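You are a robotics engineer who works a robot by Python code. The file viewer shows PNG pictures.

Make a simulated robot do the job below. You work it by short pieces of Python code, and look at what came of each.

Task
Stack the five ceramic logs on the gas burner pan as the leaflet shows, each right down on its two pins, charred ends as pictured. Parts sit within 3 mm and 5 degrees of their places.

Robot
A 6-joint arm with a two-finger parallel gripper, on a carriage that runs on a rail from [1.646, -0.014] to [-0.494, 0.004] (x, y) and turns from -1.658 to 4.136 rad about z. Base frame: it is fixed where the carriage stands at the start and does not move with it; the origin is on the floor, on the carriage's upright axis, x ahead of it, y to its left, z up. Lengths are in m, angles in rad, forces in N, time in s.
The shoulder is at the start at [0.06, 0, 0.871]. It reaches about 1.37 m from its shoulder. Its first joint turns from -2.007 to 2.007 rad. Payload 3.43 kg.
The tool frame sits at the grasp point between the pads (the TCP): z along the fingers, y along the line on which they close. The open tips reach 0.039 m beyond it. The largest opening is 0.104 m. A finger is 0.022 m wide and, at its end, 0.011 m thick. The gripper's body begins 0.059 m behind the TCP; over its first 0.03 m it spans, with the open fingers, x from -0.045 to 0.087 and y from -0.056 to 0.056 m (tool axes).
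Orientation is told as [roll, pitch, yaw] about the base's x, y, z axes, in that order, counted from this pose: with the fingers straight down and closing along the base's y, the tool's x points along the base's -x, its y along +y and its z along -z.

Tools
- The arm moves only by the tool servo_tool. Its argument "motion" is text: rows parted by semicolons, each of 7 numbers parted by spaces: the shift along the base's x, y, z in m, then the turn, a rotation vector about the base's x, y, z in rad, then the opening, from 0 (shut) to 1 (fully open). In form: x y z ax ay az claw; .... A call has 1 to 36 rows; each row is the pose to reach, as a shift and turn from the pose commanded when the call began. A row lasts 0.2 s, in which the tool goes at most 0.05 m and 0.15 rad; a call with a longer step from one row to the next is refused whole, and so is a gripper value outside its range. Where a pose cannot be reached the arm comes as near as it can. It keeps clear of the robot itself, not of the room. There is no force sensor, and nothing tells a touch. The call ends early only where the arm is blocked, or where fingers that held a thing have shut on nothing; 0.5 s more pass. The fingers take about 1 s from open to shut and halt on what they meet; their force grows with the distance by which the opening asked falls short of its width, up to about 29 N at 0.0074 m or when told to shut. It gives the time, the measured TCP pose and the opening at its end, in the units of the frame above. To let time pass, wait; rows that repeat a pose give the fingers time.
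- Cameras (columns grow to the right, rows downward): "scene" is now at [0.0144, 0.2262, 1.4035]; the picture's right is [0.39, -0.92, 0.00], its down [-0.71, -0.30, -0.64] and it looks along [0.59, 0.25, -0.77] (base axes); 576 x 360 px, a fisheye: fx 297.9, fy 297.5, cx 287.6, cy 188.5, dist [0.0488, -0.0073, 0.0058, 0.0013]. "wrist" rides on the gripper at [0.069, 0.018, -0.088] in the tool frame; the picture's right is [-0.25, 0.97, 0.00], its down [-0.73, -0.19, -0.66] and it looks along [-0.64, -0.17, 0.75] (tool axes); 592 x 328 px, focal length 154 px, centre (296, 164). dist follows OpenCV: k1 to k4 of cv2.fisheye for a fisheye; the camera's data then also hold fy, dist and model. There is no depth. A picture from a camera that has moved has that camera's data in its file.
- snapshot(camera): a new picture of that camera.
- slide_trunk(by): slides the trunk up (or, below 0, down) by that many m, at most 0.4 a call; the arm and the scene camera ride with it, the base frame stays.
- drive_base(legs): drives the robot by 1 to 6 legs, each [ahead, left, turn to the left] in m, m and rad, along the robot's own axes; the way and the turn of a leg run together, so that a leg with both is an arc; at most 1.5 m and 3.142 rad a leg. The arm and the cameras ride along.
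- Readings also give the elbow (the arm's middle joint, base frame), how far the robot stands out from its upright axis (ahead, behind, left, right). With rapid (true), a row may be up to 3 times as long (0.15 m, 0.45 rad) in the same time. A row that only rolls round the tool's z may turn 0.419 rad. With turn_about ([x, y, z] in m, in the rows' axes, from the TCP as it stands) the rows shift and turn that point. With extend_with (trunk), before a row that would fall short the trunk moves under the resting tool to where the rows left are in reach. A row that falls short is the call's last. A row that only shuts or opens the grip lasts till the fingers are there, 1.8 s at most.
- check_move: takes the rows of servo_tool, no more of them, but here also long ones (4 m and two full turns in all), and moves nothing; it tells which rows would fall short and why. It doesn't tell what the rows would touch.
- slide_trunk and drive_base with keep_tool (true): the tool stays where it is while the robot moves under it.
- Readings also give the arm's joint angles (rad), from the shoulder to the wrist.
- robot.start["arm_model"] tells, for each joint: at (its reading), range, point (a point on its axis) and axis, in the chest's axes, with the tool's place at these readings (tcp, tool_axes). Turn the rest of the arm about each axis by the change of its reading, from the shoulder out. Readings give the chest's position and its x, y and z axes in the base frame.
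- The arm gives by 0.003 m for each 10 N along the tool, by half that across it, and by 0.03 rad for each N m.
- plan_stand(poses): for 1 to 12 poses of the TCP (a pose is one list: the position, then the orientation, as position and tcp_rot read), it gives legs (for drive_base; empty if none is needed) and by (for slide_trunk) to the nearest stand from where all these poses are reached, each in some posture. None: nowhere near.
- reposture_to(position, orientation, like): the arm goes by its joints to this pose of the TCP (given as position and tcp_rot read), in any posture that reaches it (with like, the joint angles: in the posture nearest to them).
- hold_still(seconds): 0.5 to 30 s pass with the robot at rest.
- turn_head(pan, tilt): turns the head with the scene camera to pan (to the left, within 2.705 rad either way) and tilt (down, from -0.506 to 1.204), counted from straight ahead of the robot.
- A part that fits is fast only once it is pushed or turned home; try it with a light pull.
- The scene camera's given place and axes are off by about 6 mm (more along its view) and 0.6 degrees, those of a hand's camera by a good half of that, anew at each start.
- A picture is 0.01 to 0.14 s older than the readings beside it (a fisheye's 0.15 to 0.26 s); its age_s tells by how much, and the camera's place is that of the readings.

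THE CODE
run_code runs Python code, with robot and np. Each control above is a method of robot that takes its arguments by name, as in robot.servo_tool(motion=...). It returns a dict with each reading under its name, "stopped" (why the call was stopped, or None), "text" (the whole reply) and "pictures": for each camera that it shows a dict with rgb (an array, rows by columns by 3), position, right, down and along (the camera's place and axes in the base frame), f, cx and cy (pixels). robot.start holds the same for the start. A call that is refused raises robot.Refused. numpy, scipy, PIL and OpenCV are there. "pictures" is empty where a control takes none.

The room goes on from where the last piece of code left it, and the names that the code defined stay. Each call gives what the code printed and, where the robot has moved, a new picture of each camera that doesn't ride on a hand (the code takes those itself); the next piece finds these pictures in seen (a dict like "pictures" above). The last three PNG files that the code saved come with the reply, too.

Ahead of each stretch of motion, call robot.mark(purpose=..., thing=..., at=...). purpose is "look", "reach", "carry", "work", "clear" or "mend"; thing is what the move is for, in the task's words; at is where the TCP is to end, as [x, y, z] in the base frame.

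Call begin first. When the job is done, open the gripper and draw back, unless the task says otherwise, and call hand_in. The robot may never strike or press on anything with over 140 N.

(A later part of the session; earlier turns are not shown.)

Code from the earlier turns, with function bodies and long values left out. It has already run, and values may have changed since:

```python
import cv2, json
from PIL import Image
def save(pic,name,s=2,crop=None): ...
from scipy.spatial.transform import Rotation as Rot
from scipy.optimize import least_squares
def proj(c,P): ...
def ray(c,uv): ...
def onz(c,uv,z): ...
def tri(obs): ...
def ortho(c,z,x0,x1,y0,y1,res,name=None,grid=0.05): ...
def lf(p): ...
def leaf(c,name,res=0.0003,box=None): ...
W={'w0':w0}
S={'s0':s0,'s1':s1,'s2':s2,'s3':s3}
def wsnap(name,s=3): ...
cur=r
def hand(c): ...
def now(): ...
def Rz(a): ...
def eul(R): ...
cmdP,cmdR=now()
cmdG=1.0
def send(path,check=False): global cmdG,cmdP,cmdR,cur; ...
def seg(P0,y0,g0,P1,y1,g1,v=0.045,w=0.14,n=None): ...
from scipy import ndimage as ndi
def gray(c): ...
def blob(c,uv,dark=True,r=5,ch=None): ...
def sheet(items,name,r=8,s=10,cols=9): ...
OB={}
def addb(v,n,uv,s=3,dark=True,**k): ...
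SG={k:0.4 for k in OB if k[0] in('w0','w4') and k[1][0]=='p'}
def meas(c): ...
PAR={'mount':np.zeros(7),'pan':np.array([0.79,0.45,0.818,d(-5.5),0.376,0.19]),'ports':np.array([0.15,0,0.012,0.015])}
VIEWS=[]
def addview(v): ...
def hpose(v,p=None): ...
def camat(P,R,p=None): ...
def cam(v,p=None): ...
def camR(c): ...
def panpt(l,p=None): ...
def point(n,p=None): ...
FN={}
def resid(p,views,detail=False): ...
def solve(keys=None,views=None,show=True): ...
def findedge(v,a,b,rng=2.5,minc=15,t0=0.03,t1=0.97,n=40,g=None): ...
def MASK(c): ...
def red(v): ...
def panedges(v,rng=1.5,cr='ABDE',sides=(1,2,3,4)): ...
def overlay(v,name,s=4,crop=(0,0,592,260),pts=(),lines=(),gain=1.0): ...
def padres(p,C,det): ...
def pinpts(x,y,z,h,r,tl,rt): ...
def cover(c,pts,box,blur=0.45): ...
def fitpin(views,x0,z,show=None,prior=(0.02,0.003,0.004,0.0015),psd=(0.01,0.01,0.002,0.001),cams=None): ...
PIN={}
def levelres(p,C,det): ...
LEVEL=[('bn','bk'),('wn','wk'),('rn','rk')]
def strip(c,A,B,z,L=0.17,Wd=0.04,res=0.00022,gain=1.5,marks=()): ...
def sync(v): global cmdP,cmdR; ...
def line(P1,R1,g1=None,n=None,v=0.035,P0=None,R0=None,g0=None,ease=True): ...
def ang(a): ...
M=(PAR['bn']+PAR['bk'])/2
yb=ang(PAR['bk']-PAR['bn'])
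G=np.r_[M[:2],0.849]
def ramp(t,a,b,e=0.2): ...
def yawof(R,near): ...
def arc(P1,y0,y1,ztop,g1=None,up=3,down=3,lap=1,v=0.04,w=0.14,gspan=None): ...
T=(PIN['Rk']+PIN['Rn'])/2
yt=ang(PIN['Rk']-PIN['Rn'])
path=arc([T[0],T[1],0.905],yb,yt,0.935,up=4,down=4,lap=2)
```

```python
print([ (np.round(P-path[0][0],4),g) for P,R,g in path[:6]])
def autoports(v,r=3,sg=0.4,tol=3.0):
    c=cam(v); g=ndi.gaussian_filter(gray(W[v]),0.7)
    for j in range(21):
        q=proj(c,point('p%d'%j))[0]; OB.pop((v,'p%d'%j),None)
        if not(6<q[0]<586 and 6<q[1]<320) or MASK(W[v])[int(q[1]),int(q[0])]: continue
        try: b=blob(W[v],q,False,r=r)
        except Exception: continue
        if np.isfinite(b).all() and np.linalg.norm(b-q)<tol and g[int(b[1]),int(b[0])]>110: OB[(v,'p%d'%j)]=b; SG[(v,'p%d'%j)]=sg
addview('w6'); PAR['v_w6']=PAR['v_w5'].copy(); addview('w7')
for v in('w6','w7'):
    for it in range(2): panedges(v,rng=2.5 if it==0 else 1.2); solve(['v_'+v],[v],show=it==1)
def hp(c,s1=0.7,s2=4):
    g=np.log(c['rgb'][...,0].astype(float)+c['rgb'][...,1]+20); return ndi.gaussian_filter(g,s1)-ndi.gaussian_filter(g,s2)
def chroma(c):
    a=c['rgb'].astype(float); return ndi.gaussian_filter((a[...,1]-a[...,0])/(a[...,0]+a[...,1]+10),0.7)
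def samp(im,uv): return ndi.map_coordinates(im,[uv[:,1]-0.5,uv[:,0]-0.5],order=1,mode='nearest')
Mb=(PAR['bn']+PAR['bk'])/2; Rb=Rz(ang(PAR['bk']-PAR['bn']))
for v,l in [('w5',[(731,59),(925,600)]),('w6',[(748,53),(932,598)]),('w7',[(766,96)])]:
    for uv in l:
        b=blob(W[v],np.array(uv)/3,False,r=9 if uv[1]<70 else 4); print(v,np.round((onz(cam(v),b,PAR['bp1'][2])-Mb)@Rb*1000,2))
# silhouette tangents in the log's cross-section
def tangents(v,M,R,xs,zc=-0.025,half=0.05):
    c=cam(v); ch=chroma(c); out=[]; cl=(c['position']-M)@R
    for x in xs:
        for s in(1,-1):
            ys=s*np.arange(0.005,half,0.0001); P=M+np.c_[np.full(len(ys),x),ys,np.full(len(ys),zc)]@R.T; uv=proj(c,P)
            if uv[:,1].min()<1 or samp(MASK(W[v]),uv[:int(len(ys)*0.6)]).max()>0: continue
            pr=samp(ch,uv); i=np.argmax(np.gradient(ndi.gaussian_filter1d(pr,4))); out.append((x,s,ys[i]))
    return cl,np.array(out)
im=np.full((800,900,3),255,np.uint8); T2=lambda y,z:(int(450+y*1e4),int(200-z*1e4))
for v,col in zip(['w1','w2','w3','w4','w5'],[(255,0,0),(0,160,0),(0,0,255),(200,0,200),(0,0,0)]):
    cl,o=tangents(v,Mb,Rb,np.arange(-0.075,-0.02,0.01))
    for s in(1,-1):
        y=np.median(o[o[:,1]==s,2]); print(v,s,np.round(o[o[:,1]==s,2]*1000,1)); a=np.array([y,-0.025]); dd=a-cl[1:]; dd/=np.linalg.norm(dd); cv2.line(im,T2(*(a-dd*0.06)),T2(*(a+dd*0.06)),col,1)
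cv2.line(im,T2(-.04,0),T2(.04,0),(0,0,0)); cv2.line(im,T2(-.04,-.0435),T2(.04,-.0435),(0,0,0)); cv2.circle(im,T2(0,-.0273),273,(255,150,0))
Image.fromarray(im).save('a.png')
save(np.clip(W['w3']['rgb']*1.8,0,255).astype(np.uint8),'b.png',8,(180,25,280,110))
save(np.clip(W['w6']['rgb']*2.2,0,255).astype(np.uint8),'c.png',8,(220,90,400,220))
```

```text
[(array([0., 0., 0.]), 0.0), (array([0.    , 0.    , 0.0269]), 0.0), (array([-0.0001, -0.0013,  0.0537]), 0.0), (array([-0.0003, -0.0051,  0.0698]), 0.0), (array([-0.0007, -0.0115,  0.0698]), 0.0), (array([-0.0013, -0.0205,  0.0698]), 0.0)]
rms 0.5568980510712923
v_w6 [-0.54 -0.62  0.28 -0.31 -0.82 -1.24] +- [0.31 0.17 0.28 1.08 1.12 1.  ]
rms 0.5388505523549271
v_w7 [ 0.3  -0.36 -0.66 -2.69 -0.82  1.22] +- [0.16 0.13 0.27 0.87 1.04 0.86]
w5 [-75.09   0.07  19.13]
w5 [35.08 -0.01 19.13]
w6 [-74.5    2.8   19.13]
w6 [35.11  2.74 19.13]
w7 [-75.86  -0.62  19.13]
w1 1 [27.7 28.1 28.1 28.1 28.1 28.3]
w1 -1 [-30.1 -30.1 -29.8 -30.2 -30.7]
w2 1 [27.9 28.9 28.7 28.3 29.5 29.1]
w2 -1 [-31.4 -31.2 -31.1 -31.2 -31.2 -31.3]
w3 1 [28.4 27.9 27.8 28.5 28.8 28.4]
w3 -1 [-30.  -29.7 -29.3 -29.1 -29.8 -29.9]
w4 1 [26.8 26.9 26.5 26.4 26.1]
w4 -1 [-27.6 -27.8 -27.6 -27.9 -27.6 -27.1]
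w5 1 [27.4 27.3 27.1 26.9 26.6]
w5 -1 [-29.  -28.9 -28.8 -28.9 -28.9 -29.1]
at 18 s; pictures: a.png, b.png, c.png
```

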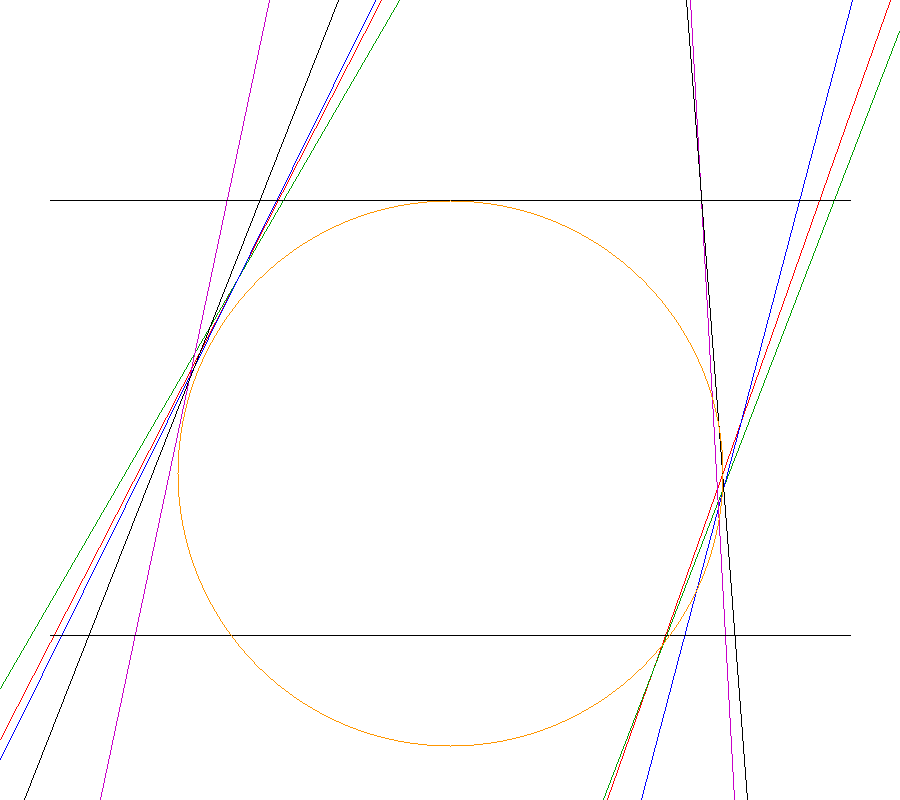

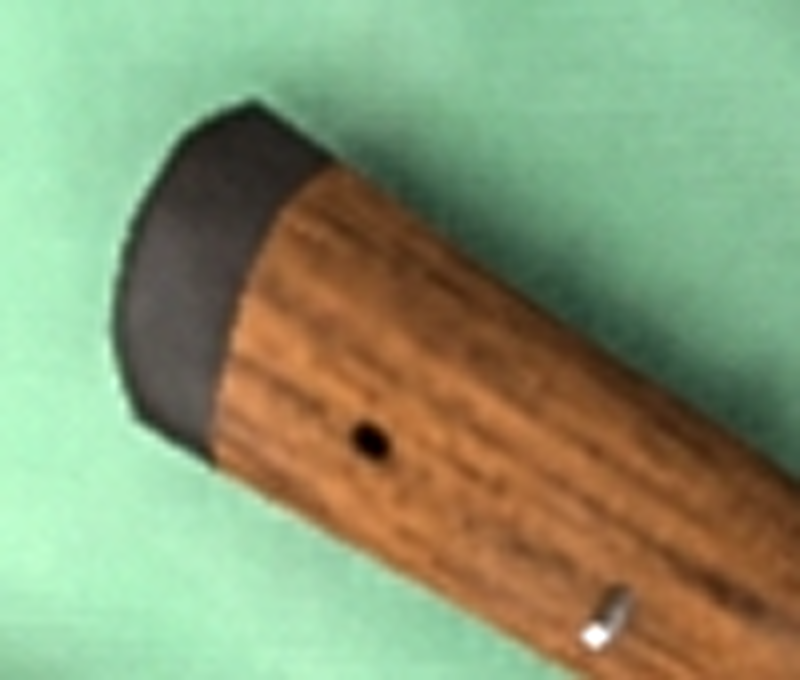

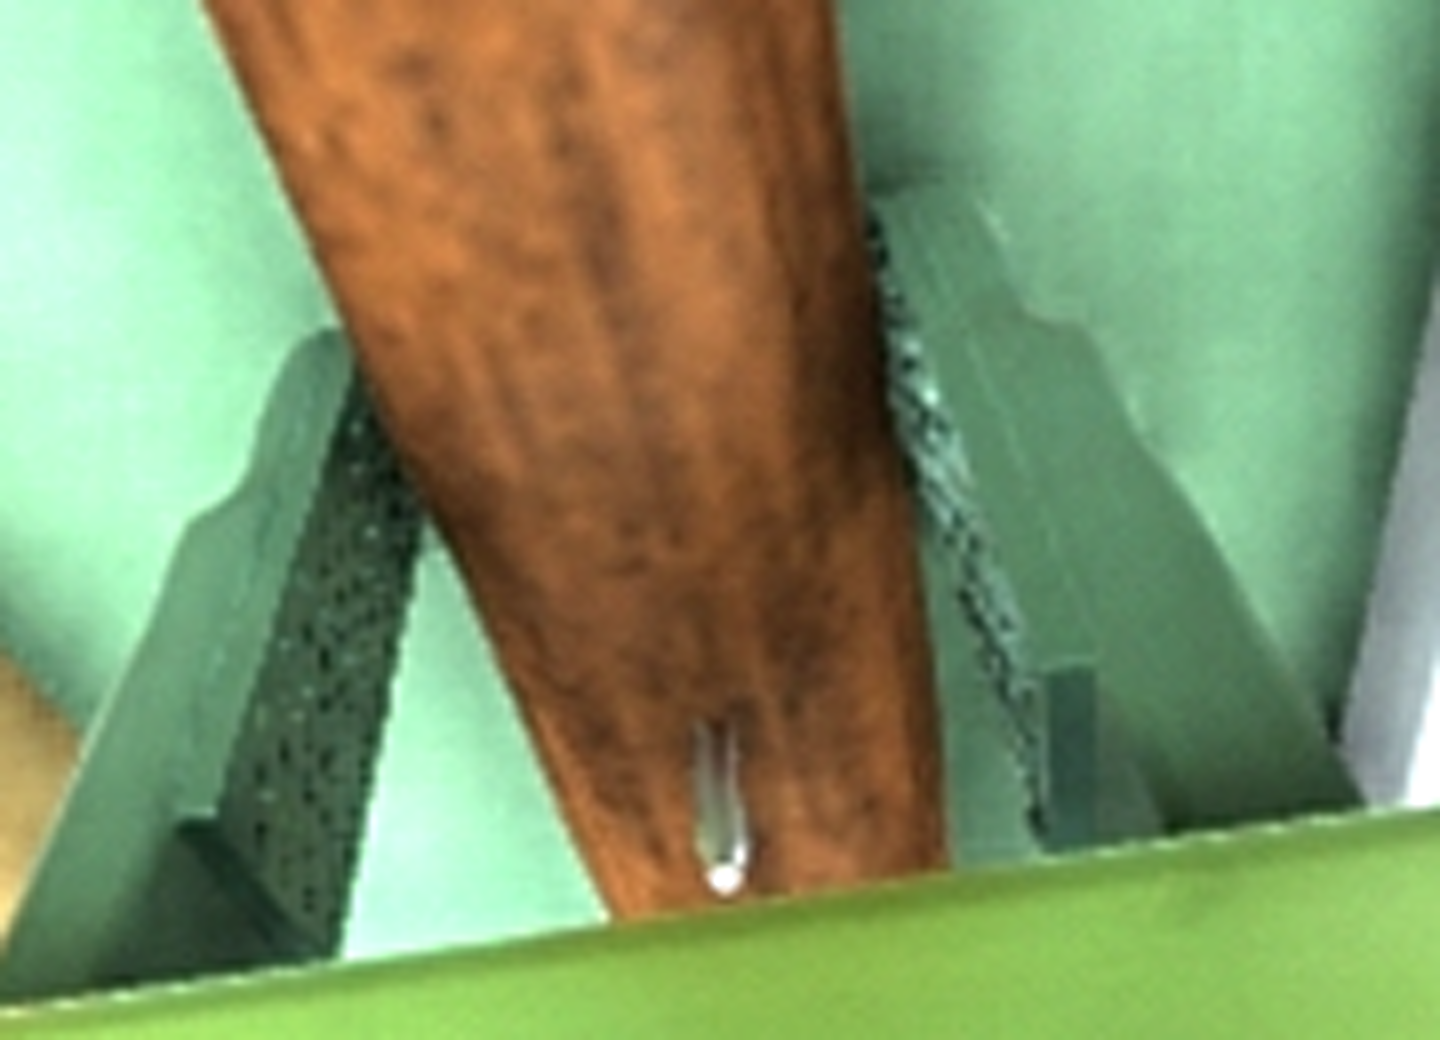

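```python
cc=camat(np.zeros(3),np.eye(3))
def onx(c,uv,x):
    dd=ray(c,uv); return c['position']+dd*(x-c['position'][0])/dd[0]
for n,uv in [('R root',(350.25,174)),('R tip',(328.5,115.6)),('L root',(246.9,192.2)),('L tip',(264.4,130.6))]:
    print(n,onx(cc,uv,-0.0103)*1000,onz(cc,uv,0.0288 if 'root' in n else -0.039)*1000)
print(hpose('w5')[0],hpose('w6')[0],hpose('w7')[0]); print(cur['text'])
def padlines(v):
    P,R=hpose(v); g=W[v]['gap']/2; L=[]
    for s in(1,-1):
        q=[P+R@[x,s*g,z] for x,z in((-.0103,-.039),(.0103,-.039),(.0103,.0288),(-.0103,.0288))]; L+=[(q[i],q[(i+1)%4]) for i in range(4)]
    return L
overlay('w6','a.png',8,(220,90,400,220),lines=padlines('w6'),gain=2.2)
overlay('w5','b.png',8,(220,90,400,220),lines=padlines('w5'),gain=2.2)
Image.fromarray(np.vstack([strip(cam(v),PAR['bk'],PAR['bn'],PAR['bk'][2]) for v in ['w4','w7']]+[strip(S[v],PAR['bk'],PAR['bn'],PAR['bk'][2],Wd=0.05) for v in ['s4','s6']])).save('c.png')
```

```text
R root [-10.3     27.5349  37.8854] [-0.507  29.4768 28.8   ]
R tip [-10.3     27.1164 -30.2066] [ -6.128   27.9135 -39.    ]
L root [-10.3    -27.65    38.2688] [ -0.0201 -35.4424  28.8   ]
L tip [-10.3    -29.6618 -31.1927] [ -6.6257 -32.5751 -39.    ]
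[0.8062 0.6346 0.8491] [0.8057 0.6341 0.8486] [0.8045 0.627  0.9348]
time_s: 17.8
position: [0.8035, 0.6274, 0.9355]
tcp_rot: [-0.006, 0.006, 2.956]
finger_gap: 0.0003
joint angles: [-0.243, 0.651, 0.0, 1.857, -0.007, 0.627, -2.061]
elbow: [0.608, 0.3869, 1.4906]
joints allow a turn about the tool's z of: [5.061, -0.873]
trunk travel left (down, up): [-0.587, 0.403]
robot x, y, heading: [0.2673, -0.0035, 0.646]
stands out: [1.355, 0.873, 0.714, 1.082]
chest position: [0.2725, -0.003, 0.9722]
chest axes: [[0.7989, 0.6015, 0.0], [-0.6015, 0.7989, 0.0], [0.0, 0.0, 1.0]]
head pan, tilt: [-0.099, 0.798]
stopped in row 5: the held thing left the tool; the commanded pose is now the measured one
at 18 s; pictures: a.png, b.png, c.png
```

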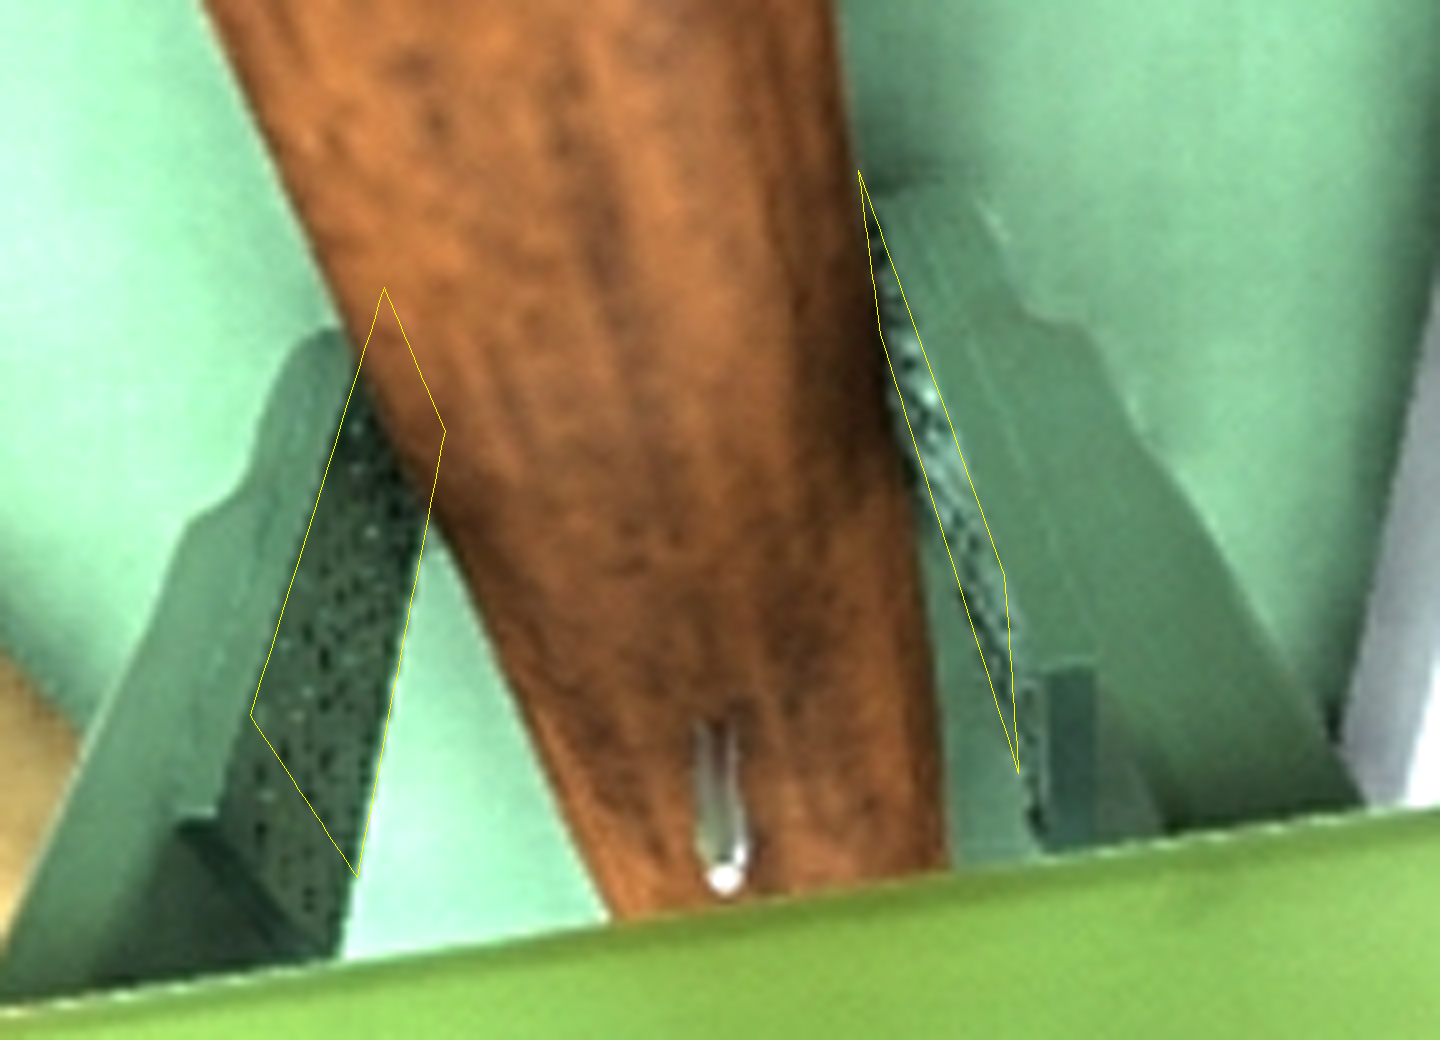

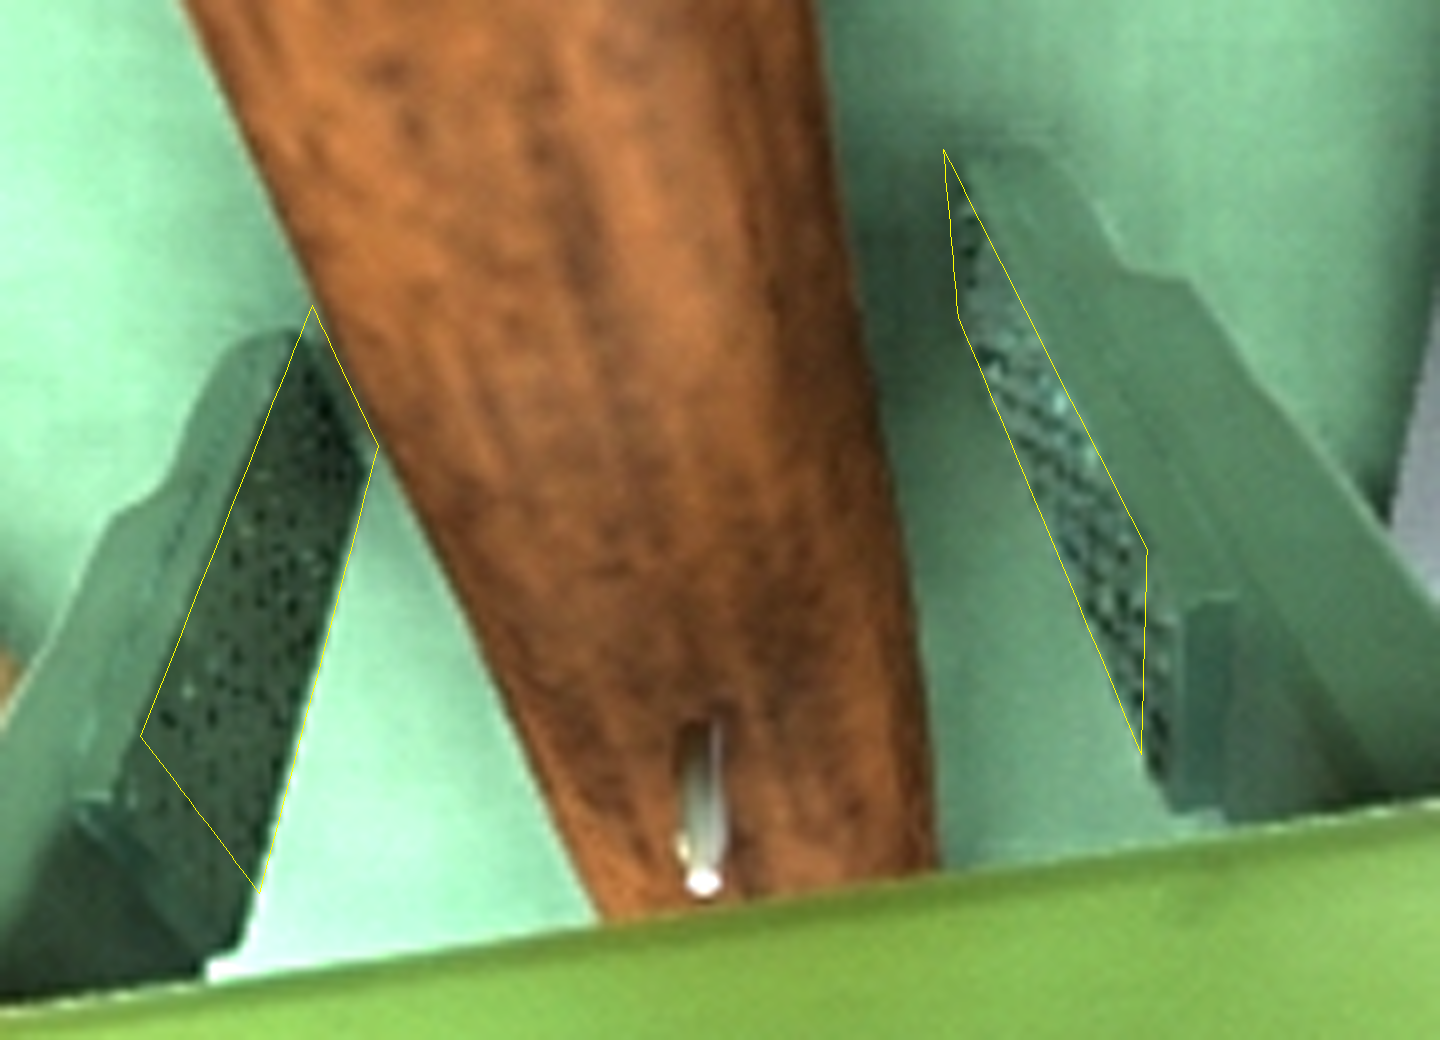

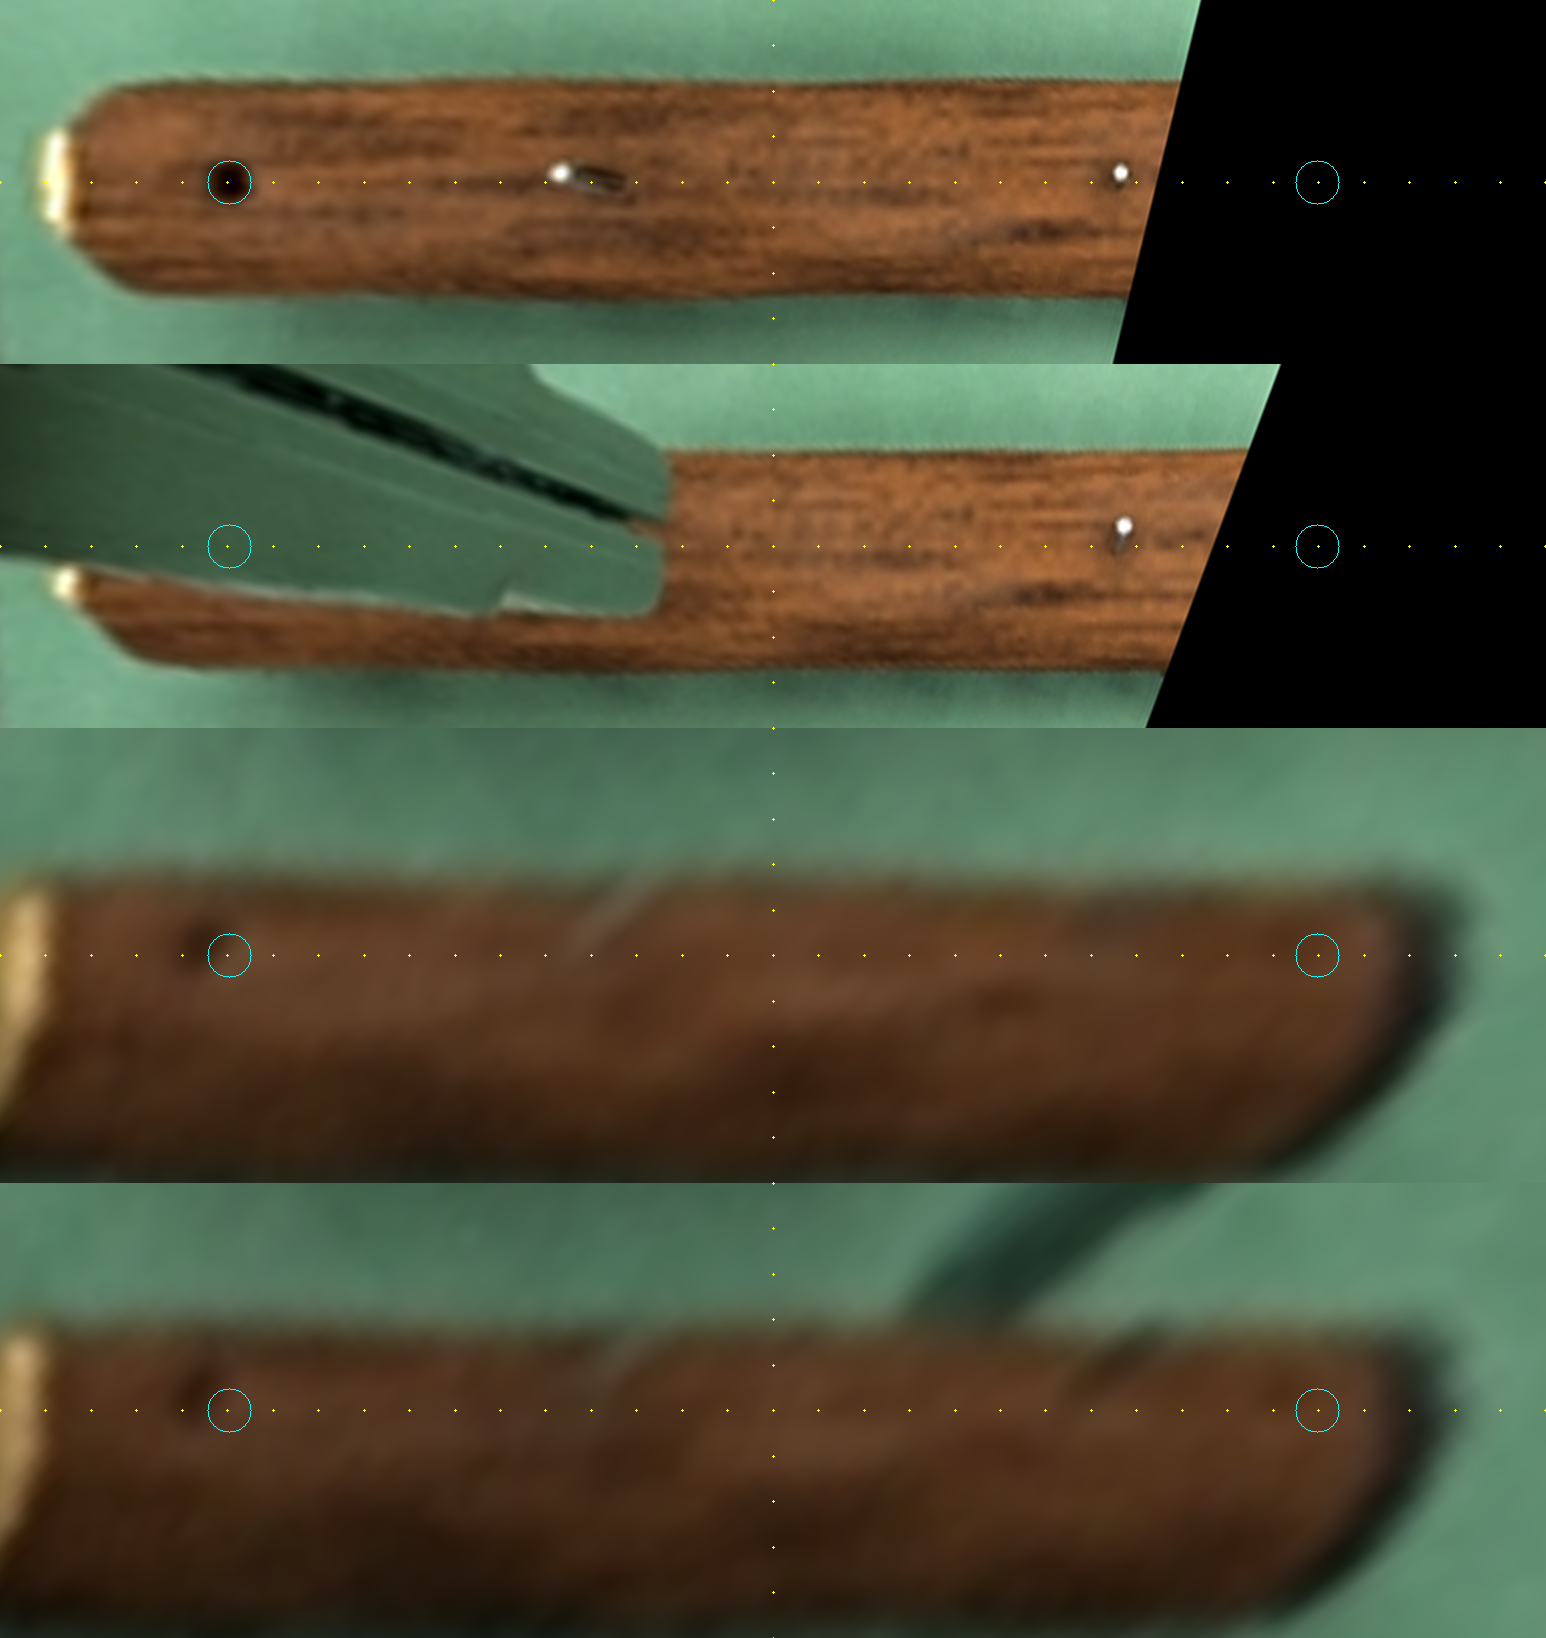

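```python
print('closed tip',onx(cc,(897/3,382/3),-0.0103)*1000,onx(cc,(880/3,389/3),-0.0103)*1000)
print('73 root',onx(cc,(220+1180/8,90+602/8),-0.0103)*1000,onx(cc,(220+108/8,90+803/8),-0.0103)*1000)
PAR['tab']=np.array([0.803])
FN['L2']=lambda p:np.r_[point('C2',p)[:2],p['tab'][0]]; FN['L3']=lambda p:np.r_[point('C3',p)[:2],p['tab'][0]]
for v in('w5','w6','w4'): findedge(v,'L2','L3',rng=2,g=chroma(W[v])*400,minc=8)
solve(['tab'],['w5','w6','w4'])
# the log has moved: from now on its points get new names
sync('w7'); cmdG=0.0
robot.mark(purpose='mend',thing='brown rear log',at=[0.8075,0.637,0.8375])
send(line([Mb[0]+0.0007,Mb[1]+0.0005,0.905],Rb,0.66,n=4)); wsnap('w8')
```

```text
closed tip [-10.3      2.0908 -22.0258] [-10.3     -2.6332 -20.3475]
73 root [-10.3     36.7937  34.0533] [-10.3    -36.969   35.1323]
rms 0.645592744488538
tab [804.57] +- [0.09]
stopped None | pos [0.8086 0.6375 0.906 ] camP [0.8074 0.6373 0.9036] err mm [-0.18  0.34 -1.38] rot err mrad [-2.2 -1.9 -1.8] gap 0.0682 q [-0.246, 0.695, 0.0, 1.845, -0.003, 0.602, -2.155]
at 19 s; pictures: scene, w8.png
```

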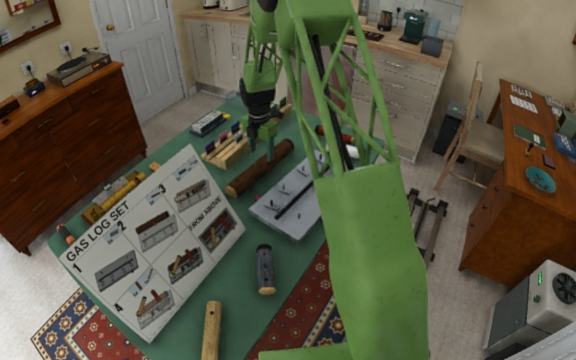

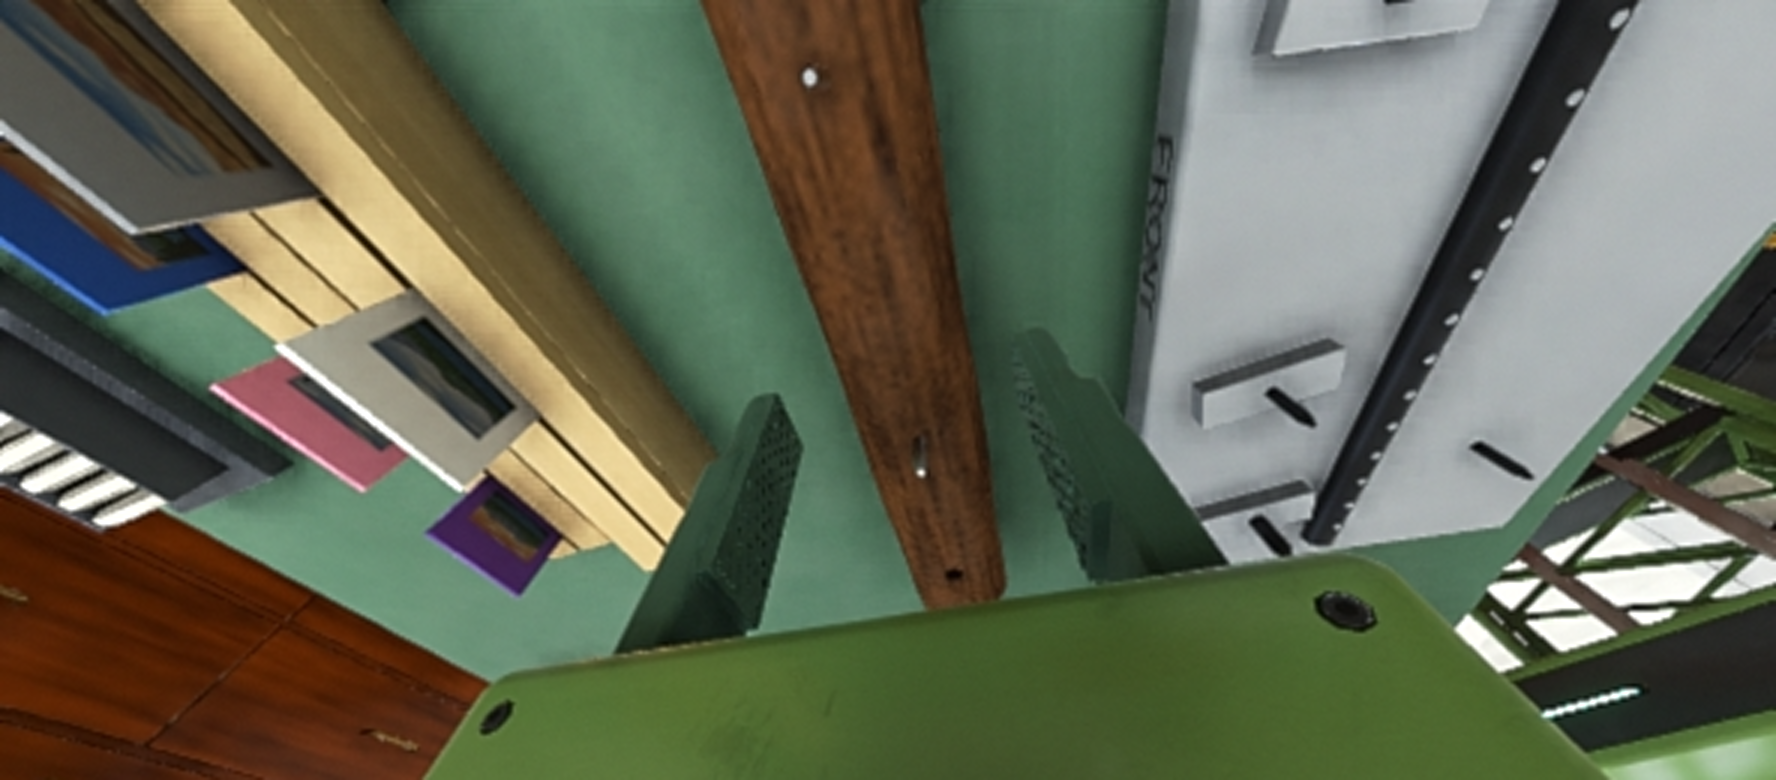

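```python
def tipz(gap): return -0.039+0.188*(0.104-gap)
def localize(v,cr='ABDE',sides=(1,2,3,4),ports=True,show=True):
    if v not in VIEWS: addview(v)
    for it in range(3):
        panedges(v,rng=3 if it==0 else 1.2,cr=cr,sides=sides)
        if it and ports: autoports(v,tol=1.2,sg=0.5)
        solve(['v_'+v],[v],show=(it==2 and show))
    if show: print({k[1:]:np.round(e,2).tolist() for k,e in resid(PAR,[v],True).items() if len(k)==3})
localize('w8')
q=[(onz(cam('w8'),blob(W['w8'],np.array(uv)/3,dk,r=5),z)-Mb)@Rb for uv,dk,z in [((809,76),False,PAR['bp1'][2]),((921,472),False,PAR['bp1'][2]),((954,574),True,PAR['bk'][2])]]
q=np.array(q); print(q*1000)
k=np.polyfit(q[:,0],q[:,1],1); G=Mb+Rb@[q[0,0]+0.075,k[1],0]; G[2]=0.8392; yb2=yb+k[0]; print(G,np.degrees(yb2),hpose('w8')[0])
assert abs(k[1])<0.003 and abs(k[0])<0.03
sync('w8')
send(line(G,Rz(yb2),0.63,n=4)); wsnap('w9',0); localize('w9'); print(hpose('w9')[0])
send([(cmdP,cmdR,0.0)]); wsnap('w10')
```

```text
rms 0.5898366139974299
v_w8 [ 0.13 -0.76 -0.07 -0.52  0.96  2.53] +- [0.15 0.14 0.24 0.9  1.03 0.92]
{('C2', 'C3'): [0.04, 0.11, 10.0], ('C3', 'C4'): [0.06, 0.1, 8.0], ('C4', 'C1'): [-0.07, 0.05, 15.0], ('KB2', 'KB3'): [0.0, 0.15, 12.0], ('KD0', 'KD1'): [0.05, 0.05, 12.0], ('KD2', 'KD3'): [-0.01, 0.1, 6.0], ('KD3', 'KD0'): [-0.02, 0.1, 5.0]}
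[[-75.8085  -0.7975  19.1256]
 [ 34.1956  -0.5711  19.1256]
 [118.7827  -0.7138  -0.0046]]
[0.8078 0.6371 0.8392] 174.78751701133191 [0.8081 0.6367 0.9047]
stopped None | pos [0.8065 0.6377 0.8394] camP [0.8068 0.6377 0.8403] err mm [-0.97  0.55  1.07] rot err mrad [ 5.1  5.1 -1.6] gap 0.0654 q [-0.246, 0.77, 0.0, 1.871, 0.014, 0.499, -2.171]
rms 0.6568896045718277
v_w9 [-0.04 -1.5  -0.99  1.5  -0.6  -0.13] +- [0.32 0.18 0.31 1.41 1.11 1.  ]
{('C2', 'C3'): [0.05, 0.1, 9.0], ('C3', 'C4'): [-0.02, 0.12, 10.0], ('KD0', 'KD1'): [0.09, 0.08, 11.0], ('KD2', 'KD3'): [0.1, 0.04, 5.0], ('KD3', 'KD0'): [0.01, 0.04, 5.0]}
[0.8066 0.6362 0.8388]
stopped None | pos [0.8066 0.6377 0.8394] camP [0.8059 0.6376 0.8386] err mm [-1.92  0.44 -0.57] rot err mrad [ 8.3  1.9 -0.2] gap 0.0546 q [-0.244, 0.77, 0.0, 1.873, 0.019, 0.494, -2.178]
at 21 s; pictures: scene, w10.png
```

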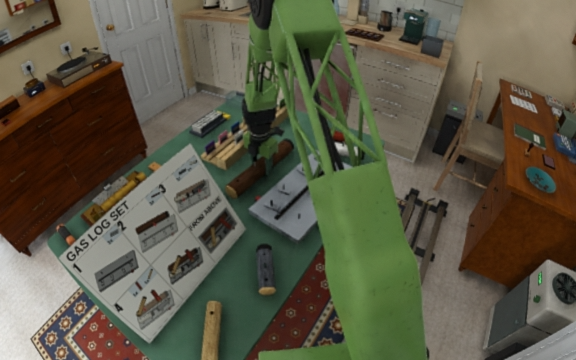

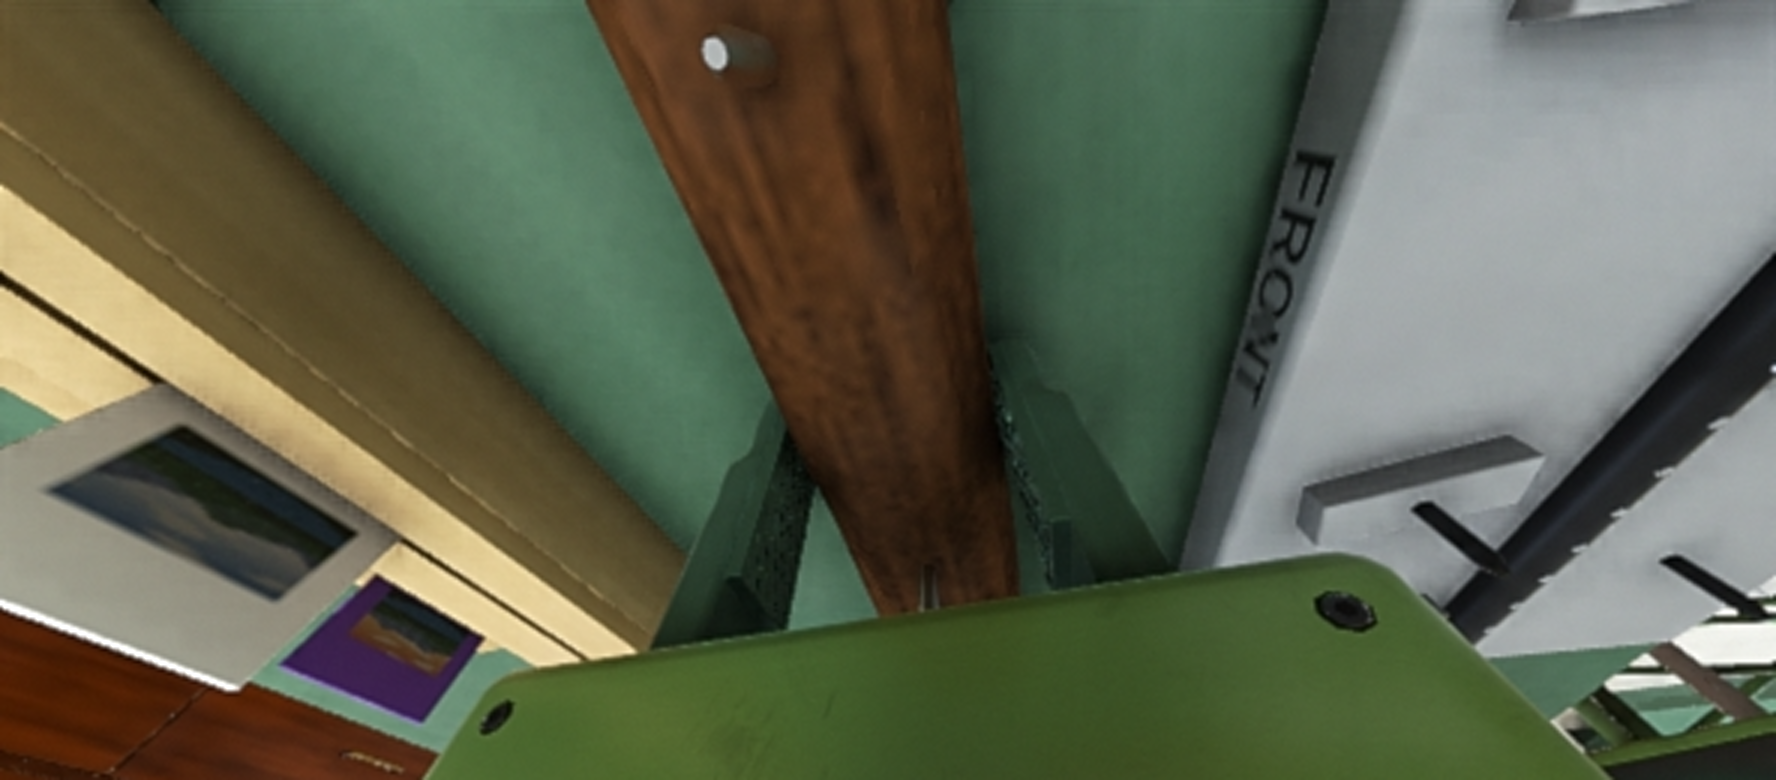

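```python
robot.mark(purpose='carry',thing='brown rear log',at=[round(T[0],4),round(T[1],4),0.858])
P=cmdP.copy()
send([(P+[0,0,z],cmdR,0.0) for z in (0.005,0.018,0.04,0.065,0.085)]); wsnap('w11')
for v in('w9','w10','w11'): print(blob(W[v],np.array((715,53))/3,False,r=11))
```

```text
stopped None | pos [0.8076 0.6377 0.9237] camP [0.8073 0.6376 0.9218] err mm [-0.45  0.48 -2.39] rot err mrad [ 6.5  3.7 -1.6] gap 0.0546 q [-0.244, 0.674, 0.0, 1.836, 0.014, 0.628, -2.169]
[238.9712  15.5861]
[238.3405  17.8313]
[238.3326  17.6526]
at 23 s; pictures: scene, w11.png
```

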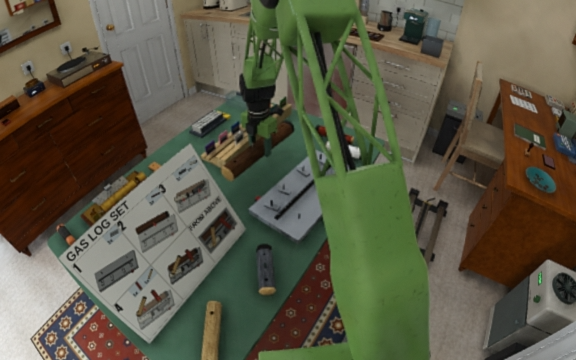

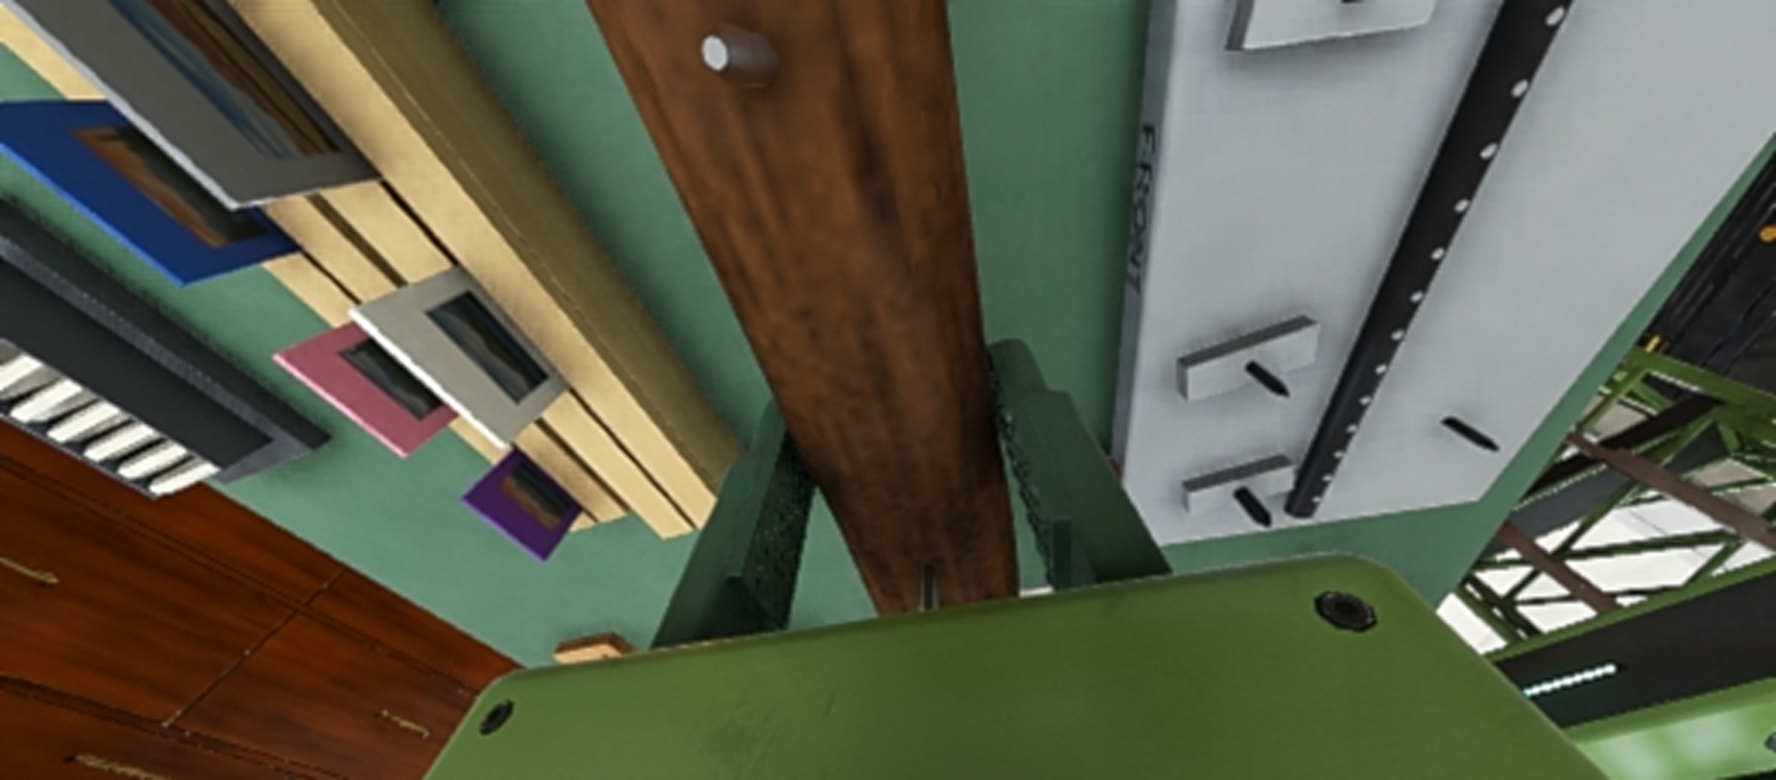

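```python
def logalign(ref,M,R,tgt,M0,R0,r,xr,pts=(),skip=(),sil=None,show=True,dense=True,prior=(0.003,0.05)):
    # ref/tgt: cams with rgb (tgt may be in the hand frame); log frame origin on the top line between the holes
    X,A=np.meshgrid(np.arange(xr[0],xr[1],0.0007),np.arange(-1.2,1.2,0.0006/r)); L=np.c_[X.ravel(),r*np.sin(A.ravel()),r*np.cos(A.ravel())-r]
    N=np.c_[0*X.ravel(),np.sin(A.ravel()),np.cos(A.ravel())]; ok=np.ones(len(L),bool)
    for c,m_,r_ in((ref,M,R),(tgt,M0,R0)):
        cl=(c['position']-m_)@r_; V=cl-L; ok&=(V*N).sum(1)/np.linalg.norm(V[:,1:],axis=1)>0.6
        uv=proj(c,m_+L@r_.T); ok&=(uv[:,1]>5)&(samp(c['mask'].astype(float),uv)==0)
        for a,b,rad in skip:
            for t in np.linspace(0,1,8):
                Q=m_+r_@(np.array(a)*(1-t)+np.array(b)*t); dq=Q-c['position']; dl=m_+L@r_.T-c['position']; dl/=np.linalg.norm(dl,axis=1)[:,None]
                ok&=np.linalg.norm(np.cross(dl,dq),axis=1)>rad
    w=ok.reshape(X.shape).astype(float)
    def tex(c,m_,r_):
        if 'lg' not in c: c['lg']=ndi.gaussian_filter(np.log(c['rgb'].astype(float).sum(2)+20),0.5)
        t=samp(c['lg'],proj(c,m_+L@r_.T)).reshape(X.shape); f=lambda s:ndi.gaussian_filter(t*w,s)/(ndi.gaussian_filter(w,s)+1e-6)
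        return (f((0.8,1.2))-f(5)).ravel()[ok]
    t0=tex(ref,M,R)
    def silr(c,m_,r_,uvs):
        cl=(c['position']-m_)@r_-[0,0,-r]; D=np.array([ray(c,u) for u in uvs])@r_
        return np.abs(cl[1]*D[:,2]-cl[2]*D[:,1])/np.hypot(D[:,1],D[:,2])
    def silfind(c,m_,r_):
        ch=(sil or chroma)(c); cl=(c['position']-m_)@r_-[0,0,-r]; out={}
        for x in np.arange(xr[0],xr[1],0.004):
            for s in(1,-1):
                a=np.arctan2(cl[1],cl[2])+s*np.arccos(r/np.hypot(cl[1],cl[2])); rr=np.arange(r-0.004,r+0.004,0.00005)
                uv=proj(c,m_+np.c_[x+0*rr,rr*np.sin(a),rr*np.cos(a)-r]@r_.T)
                if uv[:,1].min()<2 or samp(c['mask'].astype(float),uv).max()>0: continue
                gr=np.abs(ndi.gaussian_filter1d(samp(ch,uv),10,order=1)); out[(round(x,4),s)]=uv[np.argmax(gr)]
        return out
    x=np.zeros(6); pose=lambda x:(M0+R0@x[:3]*1e-3,R0@Rot.from_rotvec(x[3:]*1e-2).as_matrix())
    sa=silfind(ref,M,R)
    for it in range(2):
        sb=silfind(tgt,*pose(x)); ks=[k for k in sa if k in sb]; ra=silr(ref,M,R,[sa[k] for k in ks])
        def f(x,parts=False):
            m_,r_=pose(x)
            o=[(tex(tgt,m_,r_)-t0)/0.12 if dense else np.zeros(1),(silr(tgt,m_,r_,[sb[k] for k in ks])-ra)/0.0005,np.concatenate([(proj(tgt,m_+r_@l)[0]-uv)/0.3 for l,uv in pts]+[np.zeros(1)]),x*np.r_[[1e-3/prior[0]]*3,[1e-2/prior[1]]*3]]
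            return o if parts else np.concatenate(o)
        s=least_squares(lambda y:f(y-1),x+1,diff_step=0.02,loss='soft_l1',max_nfev=30); x=s.x-1
    o=f(x,True)
    if show: print('dx',np.round(x[:3],2),'mm',np.round(x[3:]*10,1),'mrad; sd',np.round(np.sqrt(np.diag(np.linalg.inv(s.jac.T@s.jac)))*[1,1,1,10,10,10],2),'tex corr',np.round(np.corrcoef(tex(tgt,*pose(x)),t0)[0,1],2),'sil',len(ks),np.round(np.std(o[1])*0.5,2),'pts',np.round(o[2]*0.3,2))
    return pose(x)
def wcam(v): c=cam(v); c['mask']=MASK(W[v]); return c
def hcam(v): c=camat(np.zeros(3),np.eye(3)); c['rgb']=W[v]['rgb']; c['mask']=MASK(W[v]); return c
l1=(PAR['bp1']-Mb)@Rb; l2=(PAR['bp2']-Mb)@Rb
skipb=[(l*[1,1,0],l,0.005) for l in(l1,l2)]
def brown_in_hand(v):
    return logalign(wcam('w5'),Mb,Rb,hcam(v),np.array([-0.001,0,0.008]),np.eye(3),0.0275,(-0.085,0.045),pts=[(l1,blob(W[v],np.array((715,53))/3,False,r=11))],skip=skipb)
for v in('w9','w10','w11'):
    Mh,Rh=brown_in_hand(v); print(v,Mh*1000,eul(Rh)*1000)
    if v=='w9': P,R=hpose(v); print('  world',P+R@Mh,eul(R@Rh),yb2)
localize('w11')
```

```text
dx [ 0.2  -0.27 -0.59] mm [2.7 1.2 2. ] mrad; sd [0.05 0.04 0.09 2.59 2.4  0.76] tex corr 0.98 sil 34 0.12 pts [-0.01  0.01  0.  ]
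w9 [-0.7991 -0.2706  7.4069] [2.7098 1.196  1.9882]
  world [0.8075 0.6363 0.8463] [-0.0032 -0.0034  3.0509] 3.0506176632333406
dx [ 0.56 -0.69 -0.79] mm [6.1 2.7 1.7] mrad; sd [0.05 0.04 0.09 2.71 2.39 0.77] tex corr 0.97 sil 29 0.11 pts [-0.03  0.02  0.  ]
w10 [-0.4404 -0.6925  7.2074] [6.0737 2.657  1.6825]
dx [ 0.56 -0.69 -0.86] mm [ 4.3 -0.5  2.5] mrad; sd [0.05 0.04 0.09 2.77 2.42 0.76] tex corr 0.97 sil 29 0.14 pts [0.11 0.04 0.  ]
w11 [-0.4368 -0.6876  7.1425] [ 4.259  -0.4591  2.4957]
rms 0.5428939710960285
v_w11 [-0.08  0.3   0.77 -1.2  -0.12 -0.5 ] +- [0.15 0.13 0.26 0.86 0.99 0.81]
{('C2', 'C3'): [-0.02, 0.14, 12.0], ('C3', 'C4'): [0.08, 0.09, 17.0], ('C4', 'C1'): [-0.07, 0.08, 17.0], ('KB2', 'KB3'): [-0.01, 0.1, 12.0], ('KD0', 'KD1'): [0.04, 0.09, 12.0], ('KD1', 'KD2'): [-0.01, 0.04, 5.0], ('KD2', 'KD3'): [0.05, 0.12, 9.0], ('KD3', 'KD0'): [-0.18, 0.07, 5.0], ('KE0', 'KE1'): [0.09, 0.0, 4.0], ('KE3', 'KE0'): [0.21, 0.04, 5.0]}
at 23 s; pictures: none, as the robot has not moved
```

```python
import time; t_=time.time()
solve(show=False); print(time.time()-t_,PAR['mount']*1000,PAR['pan'],PAR['tab'])
Mb=(PAR['bn']+PAR['bk'])/2; Rb=Rz(ang(PAR['bk']-PAR['bn'])); l1=(PAR['bp1']-Mb)@Rb; l2=(PAR['bp2']-Mb)@Rb; print(l1,l2,np.linalg.norm(PAR['bn']-PAR['bk']))
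zp=PAR['pan'][2]; zc=zp+PAR['crd'][2]
for n,vs,z in [('D',['w2','w3','w4','w5','w7','w8','w11'],zc),('E',['w3','w7','w11'],zc),('Rk',['w0','w1'],zp),('Rn',['w3','w4','w7','w8','w11'],zp)]:
    x,e=fitpin(vs,PIN[n],z); PIN[n]=np.r_[x[:2],z]; print(n,np.round(x*1000,2),round(e,1),(PIN[n]-PAR['pan'][:3])@Rz(PAR['pan'][3]))
Mh,Rh=brown_in_hand('w11')
def handfor(Mw,Rw,Mh,Rh): R=Rw@Rh.T; return Mw-R@Mh,R
hb=Mb[2]-PAR['tab'][0]
T=(PIN['Rk']+PIN['Rn'])/2; yt=ang(PIN['Rk']-PIN['Rn']); Pt,Rt=handfor(T+[0,0,hb],Rz(yt),Mh,Rh); print(hb,Pt,eul(Rt))
sync('w11')
path=arc(Pt+[0,0,0.031],yb,yawof(Rt,0),0.925,up=0,down=4,lap=2,w=0.13); print(len(path))
send(path); wsnap('w12'); S['s7']=robot.snapshot(camera='scene')['pictures']['scene']; save(S['s7'],'s7.png',6,(220,90,400,250))
```

```text
3.232736587524414 [  1.2906  -1.9154   3.6209  -9.4174   2.657   -3.3447 -75.9998] [ 0.7967  0.4465  0.823  -0.109   0.3692  0.1897] [0.8043]
[-0.075  -0.0001  0.019 ] [ 0.035  -0.0001  0.0191] 0.23917309127677203
D [741.15 506.58  24.54   2.13   5.85   0.71] 15.6 [-0.0617  0.0537  0.0111]
E [665.05 501.45  23.45   3.46   5.34   1.26] 16.9 [-0.1368  0.0403  0.0111]
Rk [910.57 383.61  24.29   3.23   4.71   1.49] 9.4 [ 0.1201 -0.0501  0.    ]
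Rn [671.03 408.97  24.16   2.06   5.25   0.76] 8.6 [-0.1208 -0.051   0.    ]
dx [ 0.49 -0.59 -0.69] mm [5.  0.3 2.4] mrad; sd [0.05 0.04 0.09 2.81 2.43 0.76] tex corr 0.97 sil 29 0.14 pts [0.14 0.03 0.  ]
0.04234209103662534 [0.7914 0.3968 0.858 ] [-0.005  -0.0003 -0.1079]
31
stopped None | pos [0.7933 0.3961 0.8908] camP [0.7926 0.3948 0.8894] err mm [ 1.23 -1.99  0.36] rot err mrad [-1.5  4.2  4.3] gap 0.0546 q [-0.01, 0.569, 0.0, 2.26, 0.0, 0.314, 0.761]
at 29 s; pictures: scene, w12.png, s7.png
```

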